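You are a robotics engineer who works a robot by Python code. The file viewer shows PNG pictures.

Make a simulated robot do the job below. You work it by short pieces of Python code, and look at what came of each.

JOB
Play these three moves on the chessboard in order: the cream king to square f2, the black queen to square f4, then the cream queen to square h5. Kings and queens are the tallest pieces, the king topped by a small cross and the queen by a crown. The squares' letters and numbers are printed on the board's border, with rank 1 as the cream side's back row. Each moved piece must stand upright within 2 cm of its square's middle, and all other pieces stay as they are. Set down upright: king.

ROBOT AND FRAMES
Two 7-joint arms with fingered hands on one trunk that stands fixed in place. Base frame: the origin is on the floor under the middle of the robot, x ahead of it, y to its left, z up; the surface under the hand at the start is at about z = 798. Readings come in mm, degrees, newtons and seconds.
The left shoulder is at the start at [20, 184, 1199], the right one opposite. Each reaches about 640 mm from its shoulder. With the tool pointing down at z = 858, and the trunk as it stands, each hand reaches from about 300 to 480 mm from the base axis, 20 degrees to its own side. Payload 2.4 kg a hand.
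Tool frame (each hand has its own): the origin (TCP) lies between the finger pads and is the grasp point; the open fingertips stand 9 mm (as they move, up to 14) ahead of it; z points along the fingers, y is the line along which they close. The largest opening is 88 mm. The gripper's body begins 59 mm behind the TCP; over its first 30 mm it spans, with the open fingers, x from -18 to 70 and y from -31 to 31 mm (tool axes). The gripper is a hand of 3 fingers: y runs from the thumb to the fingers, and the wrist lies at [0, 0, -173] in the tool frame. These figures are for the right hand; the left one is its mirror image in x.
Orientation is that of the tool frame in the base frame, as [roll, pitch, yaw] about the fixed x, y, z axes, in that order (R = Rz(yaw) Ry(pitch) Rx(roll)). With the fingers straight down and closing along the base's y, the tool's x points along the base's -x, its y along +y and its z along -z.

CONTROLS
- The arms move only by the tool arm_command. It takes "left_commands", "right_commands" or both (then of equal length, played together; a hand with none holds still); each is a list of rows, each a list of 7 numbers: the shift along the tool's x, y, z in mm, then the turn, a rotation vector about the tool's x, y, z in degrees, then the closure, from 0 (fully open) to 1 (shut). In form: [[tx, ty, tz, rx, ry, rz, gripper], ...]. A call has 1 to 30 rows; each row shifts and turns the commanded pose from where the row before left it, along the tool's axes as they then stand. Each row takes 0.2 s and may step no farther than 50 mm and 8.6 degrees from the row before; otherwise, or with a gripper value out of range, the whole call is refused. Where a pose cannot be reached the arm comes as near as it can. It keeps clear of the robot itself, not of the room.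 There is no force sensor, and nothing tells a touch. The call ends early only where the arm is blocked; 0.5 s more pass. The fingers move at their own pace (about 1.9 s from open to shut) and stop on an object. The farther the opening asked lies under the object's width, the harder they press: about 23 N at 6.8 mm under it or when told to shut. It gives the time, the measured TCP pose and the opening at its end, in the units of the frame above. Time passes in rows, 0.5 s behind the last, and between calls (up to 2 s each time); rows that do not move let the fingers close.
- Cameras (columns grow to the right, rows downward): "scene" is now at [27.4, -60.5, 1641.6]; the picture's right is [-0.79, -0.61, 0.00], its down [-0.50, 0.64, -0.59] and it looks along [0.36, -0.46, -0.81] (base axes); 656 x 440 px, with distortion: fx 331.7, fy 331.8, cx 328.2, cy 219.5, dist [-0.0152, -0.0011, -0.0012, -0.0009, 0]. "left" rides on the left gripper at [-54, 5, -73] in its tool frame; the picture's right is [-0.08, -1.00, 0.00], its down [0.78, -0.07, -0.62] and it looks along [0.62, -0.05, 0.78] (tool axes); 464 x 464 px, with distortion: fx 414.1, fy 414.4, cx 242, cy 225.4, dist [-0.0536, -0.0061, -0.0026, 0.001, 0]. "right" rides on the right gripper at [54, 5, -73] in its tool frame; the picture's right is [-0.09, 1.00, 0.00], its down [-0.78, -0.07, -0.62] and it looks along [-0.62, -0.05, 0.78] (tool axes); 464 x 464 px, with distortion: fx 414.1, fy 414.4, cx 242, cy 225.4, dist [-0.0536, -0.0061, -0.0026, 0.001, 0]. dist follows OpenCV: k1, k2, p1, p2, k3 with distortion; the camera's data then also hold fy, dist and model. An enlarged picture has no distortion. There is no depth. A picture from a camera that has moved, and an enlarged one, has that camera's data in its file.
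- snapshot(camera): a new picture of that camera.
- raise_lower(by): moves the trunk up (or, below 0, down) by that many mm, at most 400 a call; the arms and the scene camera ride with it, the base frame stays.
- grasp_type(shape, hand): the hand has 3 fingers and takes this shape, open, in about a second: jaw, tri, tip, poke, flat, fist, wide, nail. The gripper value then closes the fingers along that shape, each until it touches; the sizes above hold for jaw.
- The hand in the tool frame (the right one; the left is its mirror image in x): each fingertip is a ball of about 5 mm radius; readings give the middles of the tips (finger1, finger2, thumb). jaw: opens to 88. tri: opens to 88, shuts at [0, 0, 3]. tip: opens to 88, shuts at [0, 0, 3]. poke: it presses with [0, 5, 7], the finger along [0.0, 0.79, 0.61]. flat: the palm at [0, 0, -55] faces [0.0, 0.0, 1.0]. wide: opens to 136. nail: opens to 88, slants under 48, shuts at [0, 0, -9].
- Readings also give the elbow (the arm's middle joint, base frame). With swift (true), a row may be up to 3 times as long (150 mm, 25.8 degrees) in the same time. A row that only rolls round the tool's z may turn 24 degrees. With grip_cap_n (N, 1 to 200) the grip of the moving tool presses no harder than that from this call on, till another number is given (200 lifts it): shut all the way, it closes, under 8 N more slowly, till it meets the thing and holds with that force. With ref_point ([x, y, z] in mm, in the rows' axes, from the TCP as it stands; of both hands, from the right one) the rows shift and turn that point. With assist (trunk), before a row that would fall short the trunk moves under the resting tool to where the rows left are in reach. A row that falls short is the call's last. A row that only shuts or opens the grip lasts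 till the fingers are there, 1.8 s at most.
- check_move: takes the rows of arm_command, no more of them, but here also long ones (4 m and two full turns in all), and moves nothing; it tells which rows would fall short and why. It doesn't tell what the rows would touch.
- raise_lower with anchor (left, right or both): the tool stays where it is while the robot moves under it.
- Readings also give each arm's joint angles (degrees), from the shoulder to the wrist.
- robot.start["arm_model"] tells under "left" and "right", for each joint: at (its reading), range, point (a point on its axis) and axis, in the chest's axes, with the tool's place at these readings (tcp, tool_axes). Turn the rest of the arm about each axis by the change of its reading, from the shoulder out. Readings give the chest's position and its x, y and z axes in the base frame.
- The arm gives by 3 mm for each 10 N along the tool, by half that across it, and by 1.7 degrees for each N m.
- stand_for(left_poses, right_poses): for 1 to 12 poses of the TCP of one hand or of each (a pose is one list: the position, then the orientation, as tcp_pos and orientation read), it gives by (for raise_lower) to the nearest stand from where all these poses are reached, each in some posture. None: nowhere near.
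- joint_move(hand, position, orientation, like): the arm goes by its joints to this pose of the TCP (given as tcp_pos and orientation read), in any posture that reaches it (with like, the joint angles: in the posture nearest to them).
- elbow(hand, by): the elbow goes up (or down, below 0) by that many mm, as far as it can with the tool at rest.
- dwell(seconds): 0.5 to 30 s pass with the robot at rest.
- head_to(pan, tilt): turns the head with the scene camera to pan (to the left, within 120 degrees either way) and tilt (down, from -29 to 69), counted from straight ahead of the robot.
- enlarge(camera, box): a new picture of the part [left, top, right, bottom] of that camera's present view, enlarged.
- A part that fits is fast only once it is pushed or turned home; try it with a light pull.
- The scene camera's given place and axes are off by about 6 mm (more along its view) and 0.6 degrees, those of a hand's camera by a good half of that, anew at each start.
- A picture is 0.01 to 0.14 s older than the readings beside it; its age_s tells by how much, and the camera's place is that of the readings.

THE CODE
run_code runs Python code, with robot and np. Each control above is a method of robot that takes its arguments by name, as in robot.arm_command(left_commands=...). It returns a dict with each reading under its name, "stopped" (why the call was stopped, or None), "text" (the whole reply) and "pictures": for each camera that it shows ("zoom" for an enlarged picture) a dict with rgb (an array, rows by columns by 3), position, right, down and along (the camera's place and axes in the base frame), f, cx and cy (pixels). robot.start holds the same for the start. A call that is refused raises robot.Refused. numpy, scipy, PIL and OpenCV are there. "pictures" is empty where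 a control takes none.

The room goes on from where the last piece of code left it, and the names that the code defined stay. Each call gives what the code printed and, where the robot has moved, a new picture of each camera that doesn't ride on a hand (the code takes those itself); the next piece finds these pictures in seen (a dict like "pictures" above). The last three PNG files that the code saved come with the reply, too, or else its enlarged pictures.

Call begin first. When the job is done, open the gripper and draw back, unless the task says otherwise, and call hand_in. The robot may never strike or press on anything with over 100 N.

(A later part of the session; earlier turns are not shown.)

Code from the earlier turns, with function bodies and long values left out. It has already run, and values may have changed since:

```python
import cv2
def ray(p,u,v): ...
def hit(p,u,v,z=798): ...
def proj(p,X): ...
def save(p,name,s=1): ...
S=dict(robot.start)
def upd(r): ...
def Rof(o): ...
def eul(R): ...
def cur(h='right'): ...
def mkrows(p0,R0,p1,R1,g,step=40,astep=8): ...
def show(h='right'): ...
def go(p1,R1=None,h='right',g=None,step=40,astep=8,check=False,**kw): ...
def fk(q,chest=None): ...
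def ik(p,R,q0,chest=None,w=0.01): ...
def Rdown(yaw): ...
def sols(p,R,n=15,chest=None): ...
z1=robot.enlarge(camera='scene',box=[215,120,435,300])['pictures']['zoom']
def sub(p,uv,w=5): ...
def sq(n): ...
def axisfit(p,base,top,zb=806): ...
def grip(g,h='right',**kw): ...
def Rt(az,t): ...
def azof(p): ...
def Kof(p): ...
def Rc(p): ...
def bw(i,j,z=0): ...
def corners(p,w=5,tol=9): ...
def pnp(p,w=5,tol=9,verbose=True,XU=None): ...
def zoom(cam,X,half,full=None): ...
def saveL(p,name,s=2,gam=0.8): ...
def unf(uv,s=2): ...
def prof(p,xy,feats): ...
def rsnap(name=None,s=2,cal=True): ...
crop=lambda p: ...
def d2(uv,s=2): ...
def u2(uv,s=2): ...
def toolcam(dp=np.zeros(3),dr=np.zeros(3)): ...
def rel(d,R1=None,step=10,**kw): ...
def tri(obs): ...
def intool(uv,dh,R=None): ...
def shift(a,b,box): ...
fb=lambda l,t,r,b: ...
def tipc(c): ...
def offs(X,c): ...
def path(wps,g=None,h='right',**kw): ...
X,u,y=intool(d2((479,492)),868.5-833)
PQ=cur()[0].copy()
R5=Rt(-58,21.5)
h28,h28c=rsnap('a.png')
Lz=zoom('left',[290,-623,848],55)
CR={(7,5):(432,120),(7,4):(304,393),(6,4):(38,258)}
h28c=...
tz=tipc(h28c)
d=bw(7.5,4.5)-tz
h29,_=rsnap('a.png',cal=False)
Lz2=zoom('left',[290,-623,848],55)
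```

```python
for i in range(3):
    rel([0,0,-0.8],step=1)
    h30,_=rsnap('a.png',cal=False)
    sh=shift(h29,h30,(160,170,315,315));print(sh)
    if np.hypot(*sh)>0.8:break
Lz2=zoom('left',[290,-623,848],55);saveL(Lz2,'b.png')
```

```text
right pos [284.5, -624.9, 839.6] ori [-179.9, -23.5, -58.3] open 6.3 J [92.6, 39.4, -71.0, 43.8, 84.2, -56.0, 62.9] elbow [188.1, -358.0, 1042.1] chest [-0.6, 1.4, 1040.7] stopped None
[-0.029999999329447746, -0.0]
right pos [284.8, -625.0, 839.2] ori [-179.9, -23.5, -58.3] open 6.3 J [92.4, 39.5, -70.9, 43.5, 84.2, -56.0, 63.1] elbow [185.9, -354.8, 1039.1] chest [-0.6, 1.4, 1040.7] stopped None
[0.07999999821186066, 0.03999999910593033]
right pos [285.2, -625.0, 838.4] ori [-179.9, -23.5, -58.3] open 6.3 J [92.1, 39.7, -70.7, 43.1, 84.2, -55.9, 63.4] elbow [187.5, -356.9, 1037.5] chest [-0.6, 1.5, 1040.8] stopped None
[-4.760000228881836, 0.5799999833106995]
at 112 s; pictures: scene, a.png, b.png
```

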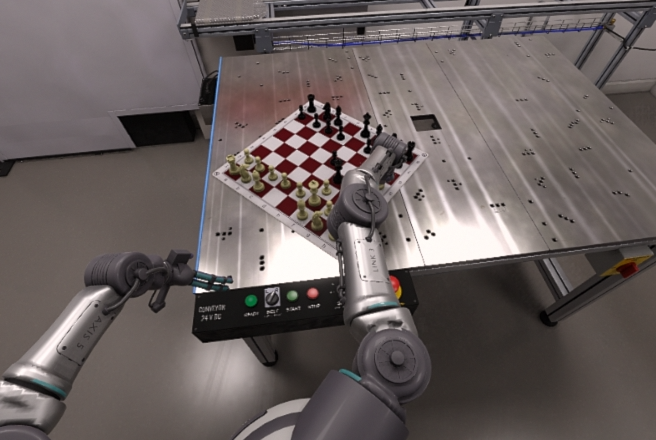

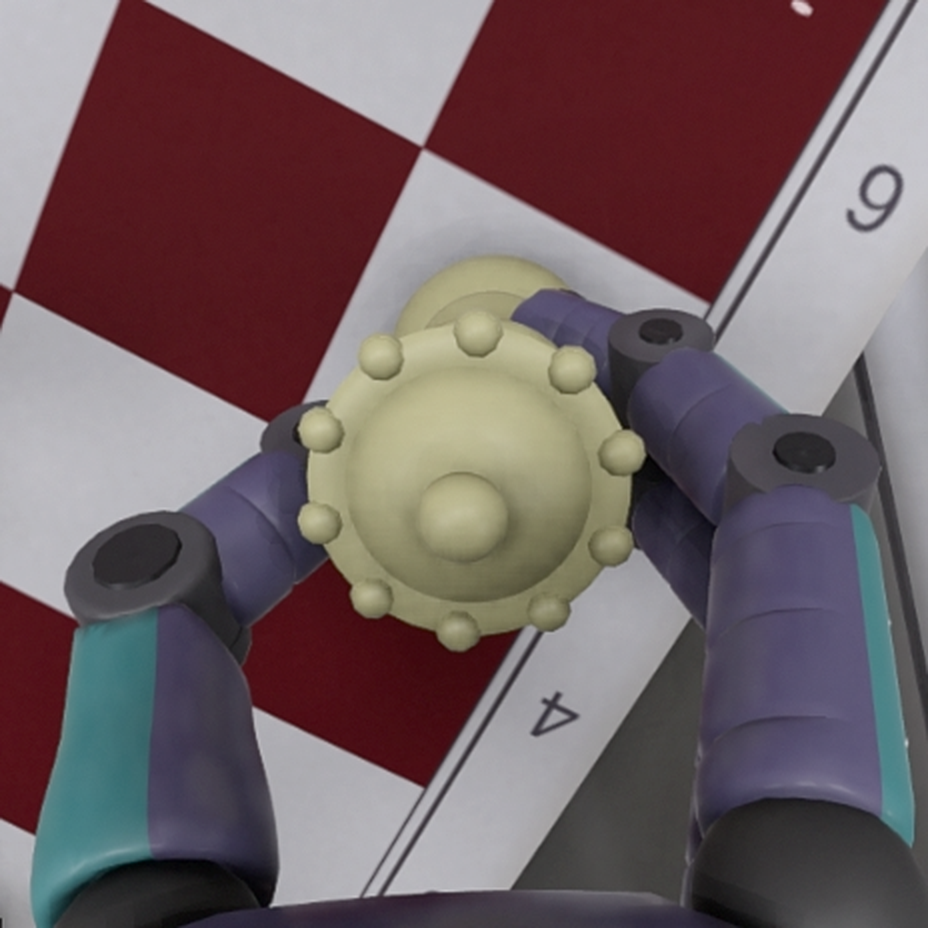

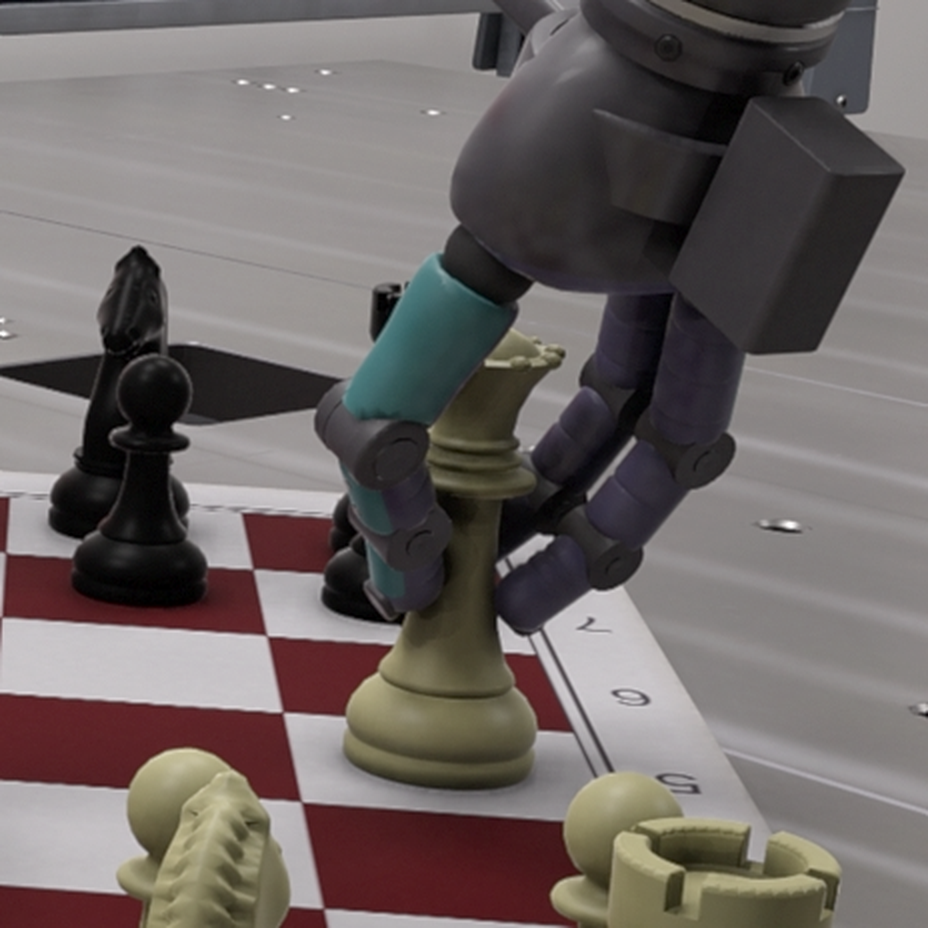

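```python
grip(0.78);grip(0.48)
upd(robot.dwell(seconds=1))
h31,_=rsnap('a.png',cal=False)
Lz2=zoom('left',[290,-623,848],55);saveL(Lz2,'b.png')
```

```text
0.78 20.3 [[8.7, 15.4, 1.8], [-8.9, 15.4, 3.0], [0.3, -16.1, 2.1]] None
0.48 44.7 [[8.3, 27.0, 3.6], [-8.8, 27.7, 2.6], [0.6, -28.6, 2.8]] None
at 115 s; pictures: scene, a.png, b.png
```

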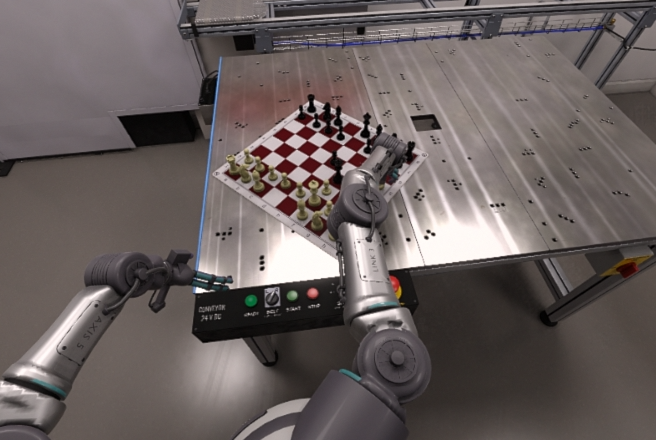

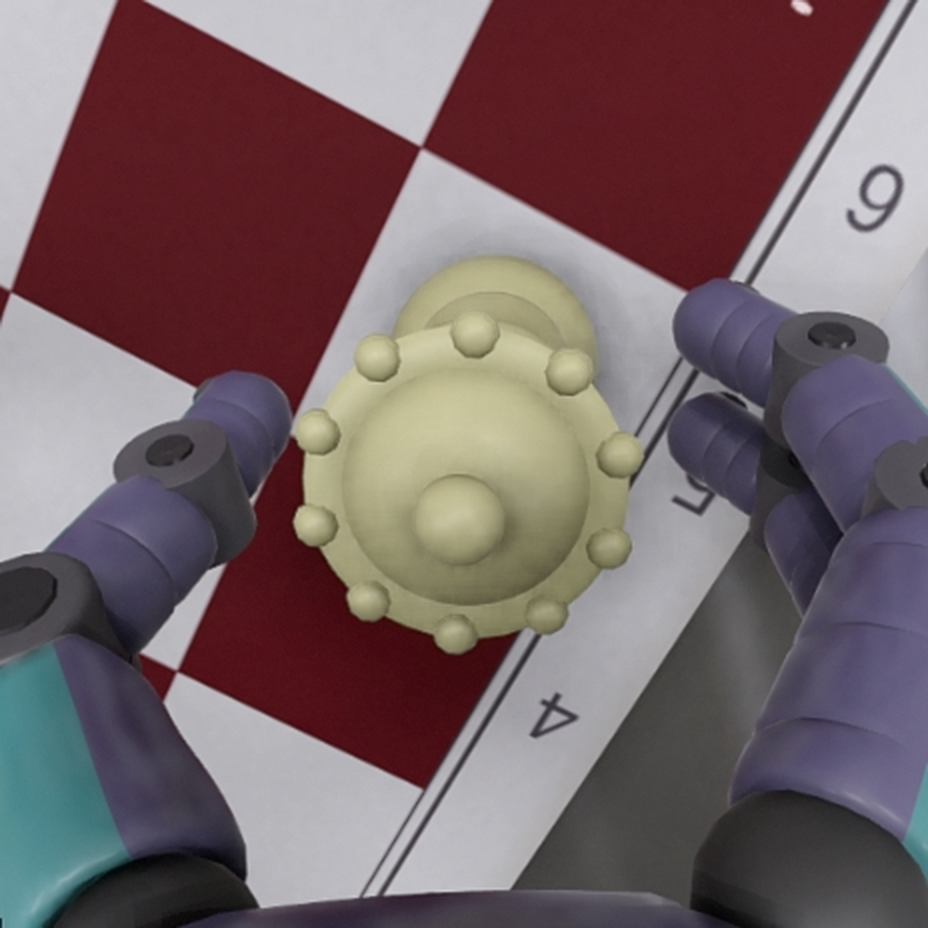

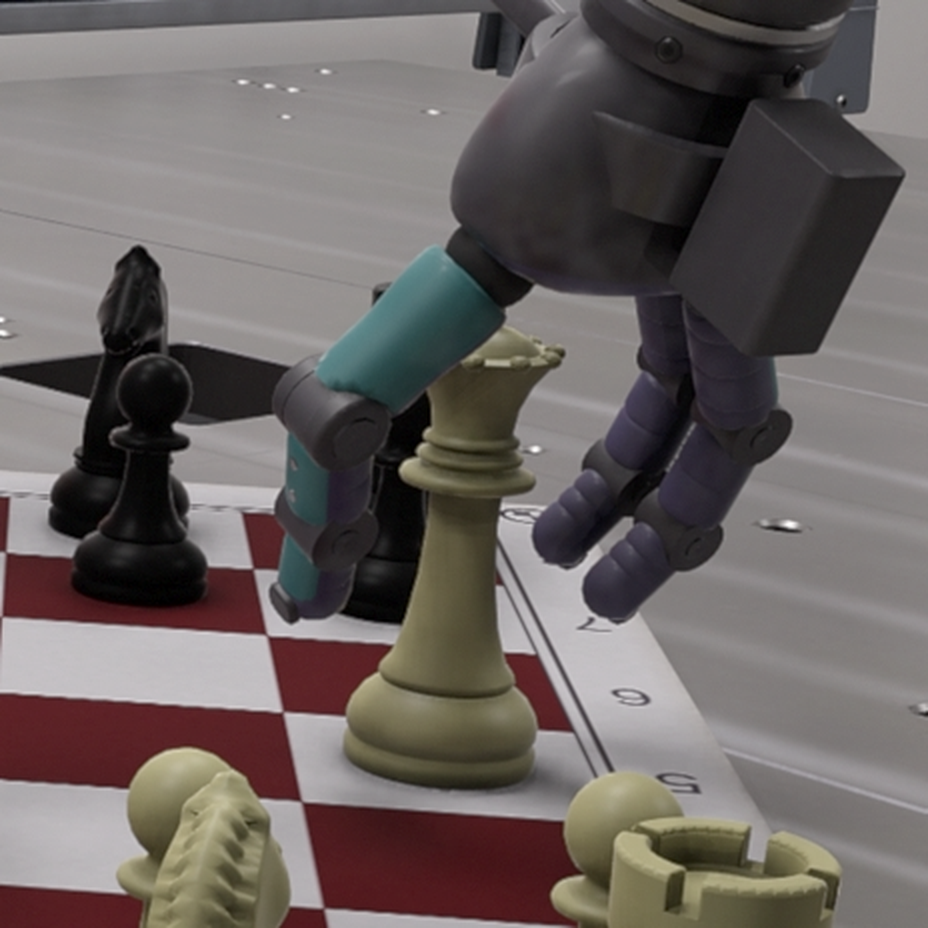

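```python
p,R=cur()
path([(p+[0,0,70],R,8),(p+[-5,10,125],R,15)])
grip(0.0,grip_cap_n=200)
go([340,-545,1010],Rt(-50,33),step=20,astep=4)
upd(robot.dwell(seconds=0.5))
h32,h32c=rsnap('a.png')
```

```text
right pos [281.0, -613.1, 965.2] ori [-179.9, -23.5, -58.3] open 44.8 J [111.3, 33.5, -89.3, 49.1, 78.6, -70.9, 63.9] elbow [194.4, -340.0, 1108.2] chest [0.4, -1.0, 1038.7] stopped None
0.0 87.5 [[8.4, 49.2, 4.1], [-8.5, 49.5, 2.6], [0.0, -49.8, 3.1]] None
right pos [339.5, -544.8, 1007.5] ori [179.4, -33.2, -50.0] open 87.7 J [116.0, 10.9, -87.1, 72.2, 82.1, -62.7, 53.1] elbow [227.0, -256.9, 1139.7] chest [0.4, -1.0, 1038.7] stopped None
n 20 dpos [3.7 1.5 2. ] drot [0.38, -0.45, -0.42] err med 0.11 max 0.20
at 122 s; pictures: scene, a.png
```

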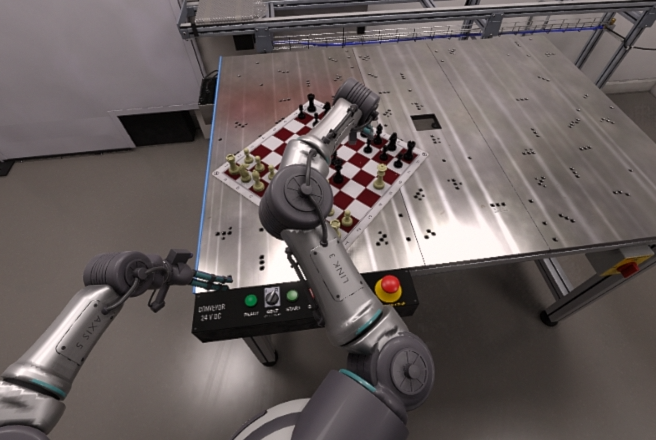

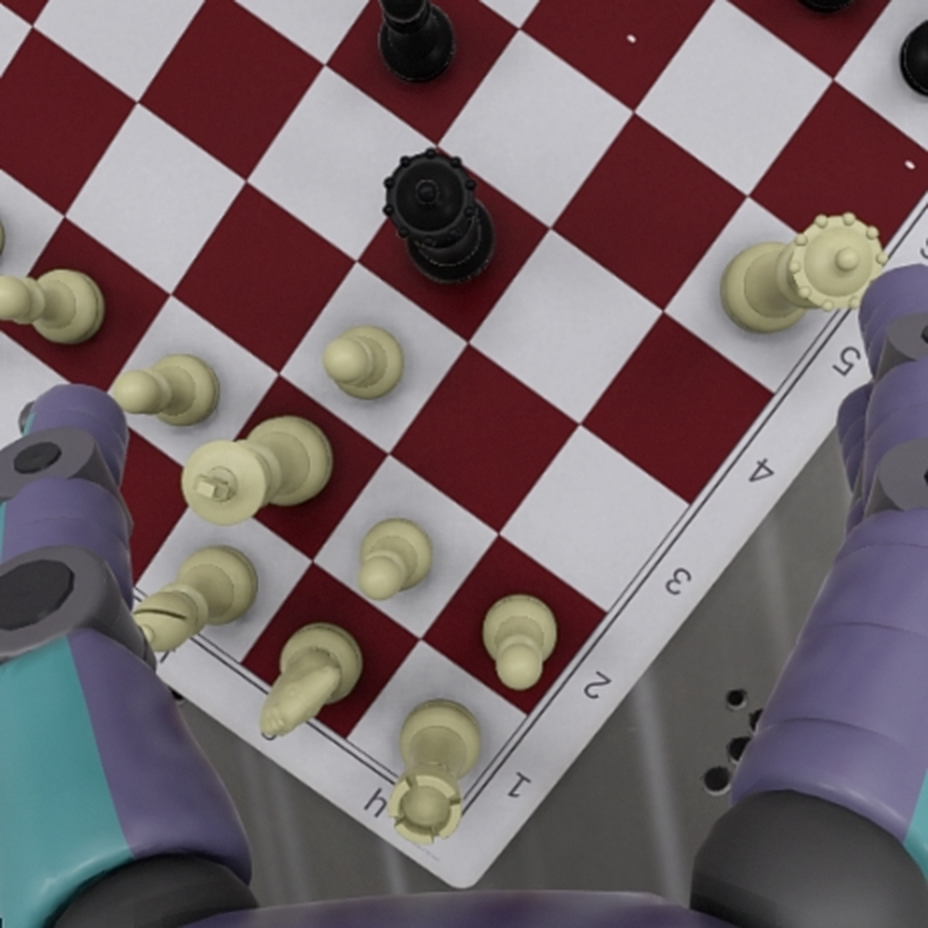

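```python
for n,uv,z,c in [('K f2',(225,482),868,(5.5,1.5)),('q f4',(429,198),868.5,(5.5,3.5)),('Q h5',(838,262),868.5,(7.5,4.5))]:
    print(n,(hit(h32c,*d2(uv),z=z)-bw(*c))[:2])
r=upd(robot.raise_lower(by=160));show();show('left')
go([300,-30,1080],Rt(-140,10),h='left')
r=go([200,-520,1130],Rt(10,10),check=True)
if 'every row' in r['text']:
    go([200,-520,1130],Rt(10,10))
    r=go([-30,-550,1060],Rdown(110),check=True)
    if 'every row' in r['text']: go([-30,-550,1060],Rdown(110))
upd(robot.dwell(seconds=1))
z9=robot.enlarge(camera='scene',box=[215,120,435,300])['pictures']['zoom'];save(z9,'a.png',1.5)
g=lambda p:cv2.cvtColor(p['rgb'],cv2.COLOR_RGB2GRAY).astype(np.float32)
M=np.eye(3,dtype=np.float32);mask=np.zeros(g(z1).shape,np.uint8);mask[30:420,70:540]=1
cv2.findTransformECC(g(z1),g(z9),M,cv2.MOTION_HOMOGRAPHY,(3,200,1e-6),mask,5)
w=cv2.warpPerspective(g(z9),M,g(z1).shape[::-1],flags=cv2.INTER_LINEAR|cv2.WARP_INVERSE_MAP)
save({'rgb':np.clip(np.dstack([g(z1),w,w])*1.3,0,255).astype(np.uint8)},'b.png',1.5)
```

```text
K f2 [ 2.9 -2. ]
q f4 [ 1.2 -0.8]
Q h5 [ 0.4 -2. ]
right pos [338.8, -544.2, 1167.5] ori [179.4, -33.1, -50.0] open 87.7 J [115.7, 10.9, -88.0, 71.8, 82.5, -63.6, 53.4] elbow [228.3, -256.1, 1294.6] chest [-0.2, -0.9, 1196.0] stopped None
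left pos [369.2, -151.4, 1104.9] ori [-179.7, -34.9, -88.2] open 88.0 J [110.8, -6.6, 68.8, 62.3, 138.2, 49.6, 56.1] elbow [241.3, 134.8, 1272.2] chest [-0.2, -0.9, 1196.0] stopped None
left pos [301.0, -28.3, 1078.4] ori [-179.9, -10.3, -140.0] open 88.0 J [116.6, 7.8, 69.1, 89.7, 127.4, 71.1, 20.4] elbow [238.5, 192.9, 1295.9] chest [-0.2, -0.8, 1196.1] stopped None
every row is in reach
right fingertips at the last pose, as now bent (base frame): [[217.0, -567.0, 1126.0], [201.0, -570.0, 1124.0], [191.0, -471.0, 1125.0]]
right pos [199.1, -519.3, 1128.6] ori [-179.9, -10.3, 10.5] open 87.7 J [127.4, 23.9, -87.4, 80.2, 62.4, -83.1, -21.6] elbow [185.1, -304.1, 1323.6] chest [0.7, -0.1, 1198.5] stopped None
every row is in reach
right fingertips at the last pose, as now bent (base frame): [[14.0, -526.0, 1056.0], [19.0, -542.0, 1057.0], [-77.0, -567.0, 1057.0]]
right pos [-29.8, -550.8, 1060.0] ori [179.9, -0.2, 109.7] open 87.7 J [155.4, 48.2, -104.3, 85.9, 41.4, -59.6, -145.5] elbow [72.0, -379.6, 1327.2] chest [-0.2, -0.5, 1198.1] stopped None
at 132 s; pictures: scene, a.png, b.png
```

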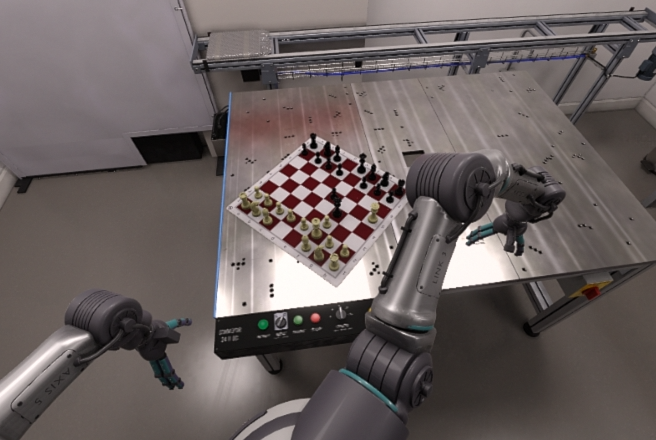

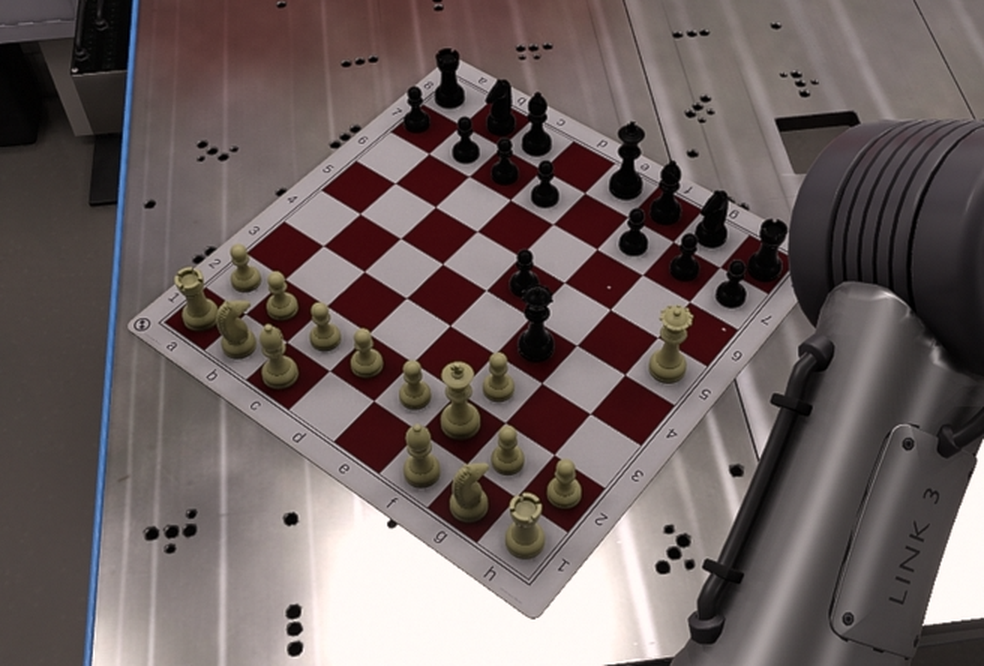

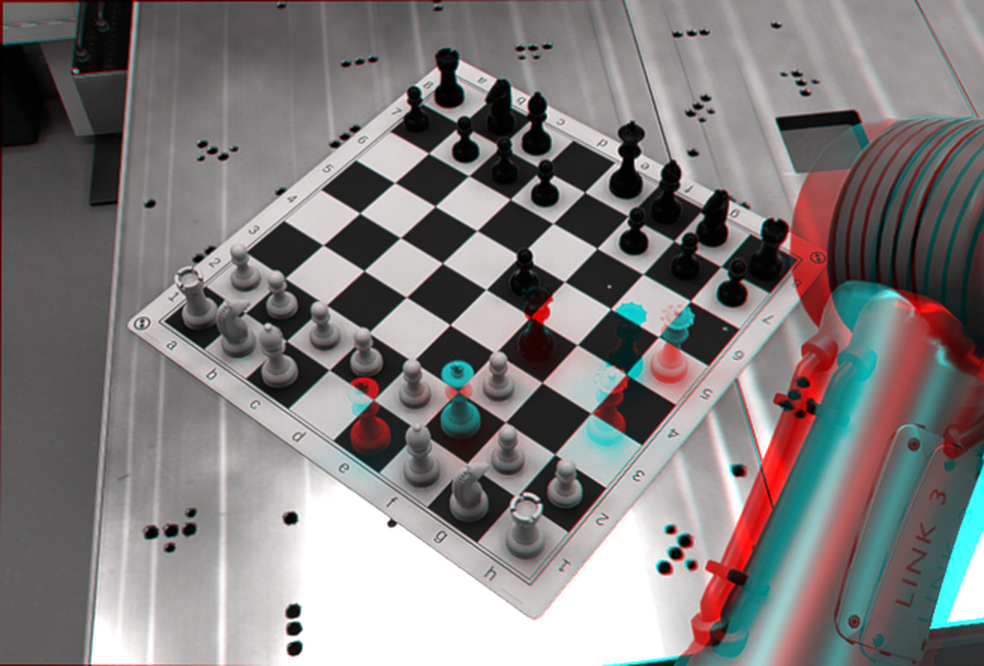

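Request:
hand_in()

```text
Handed in.
```

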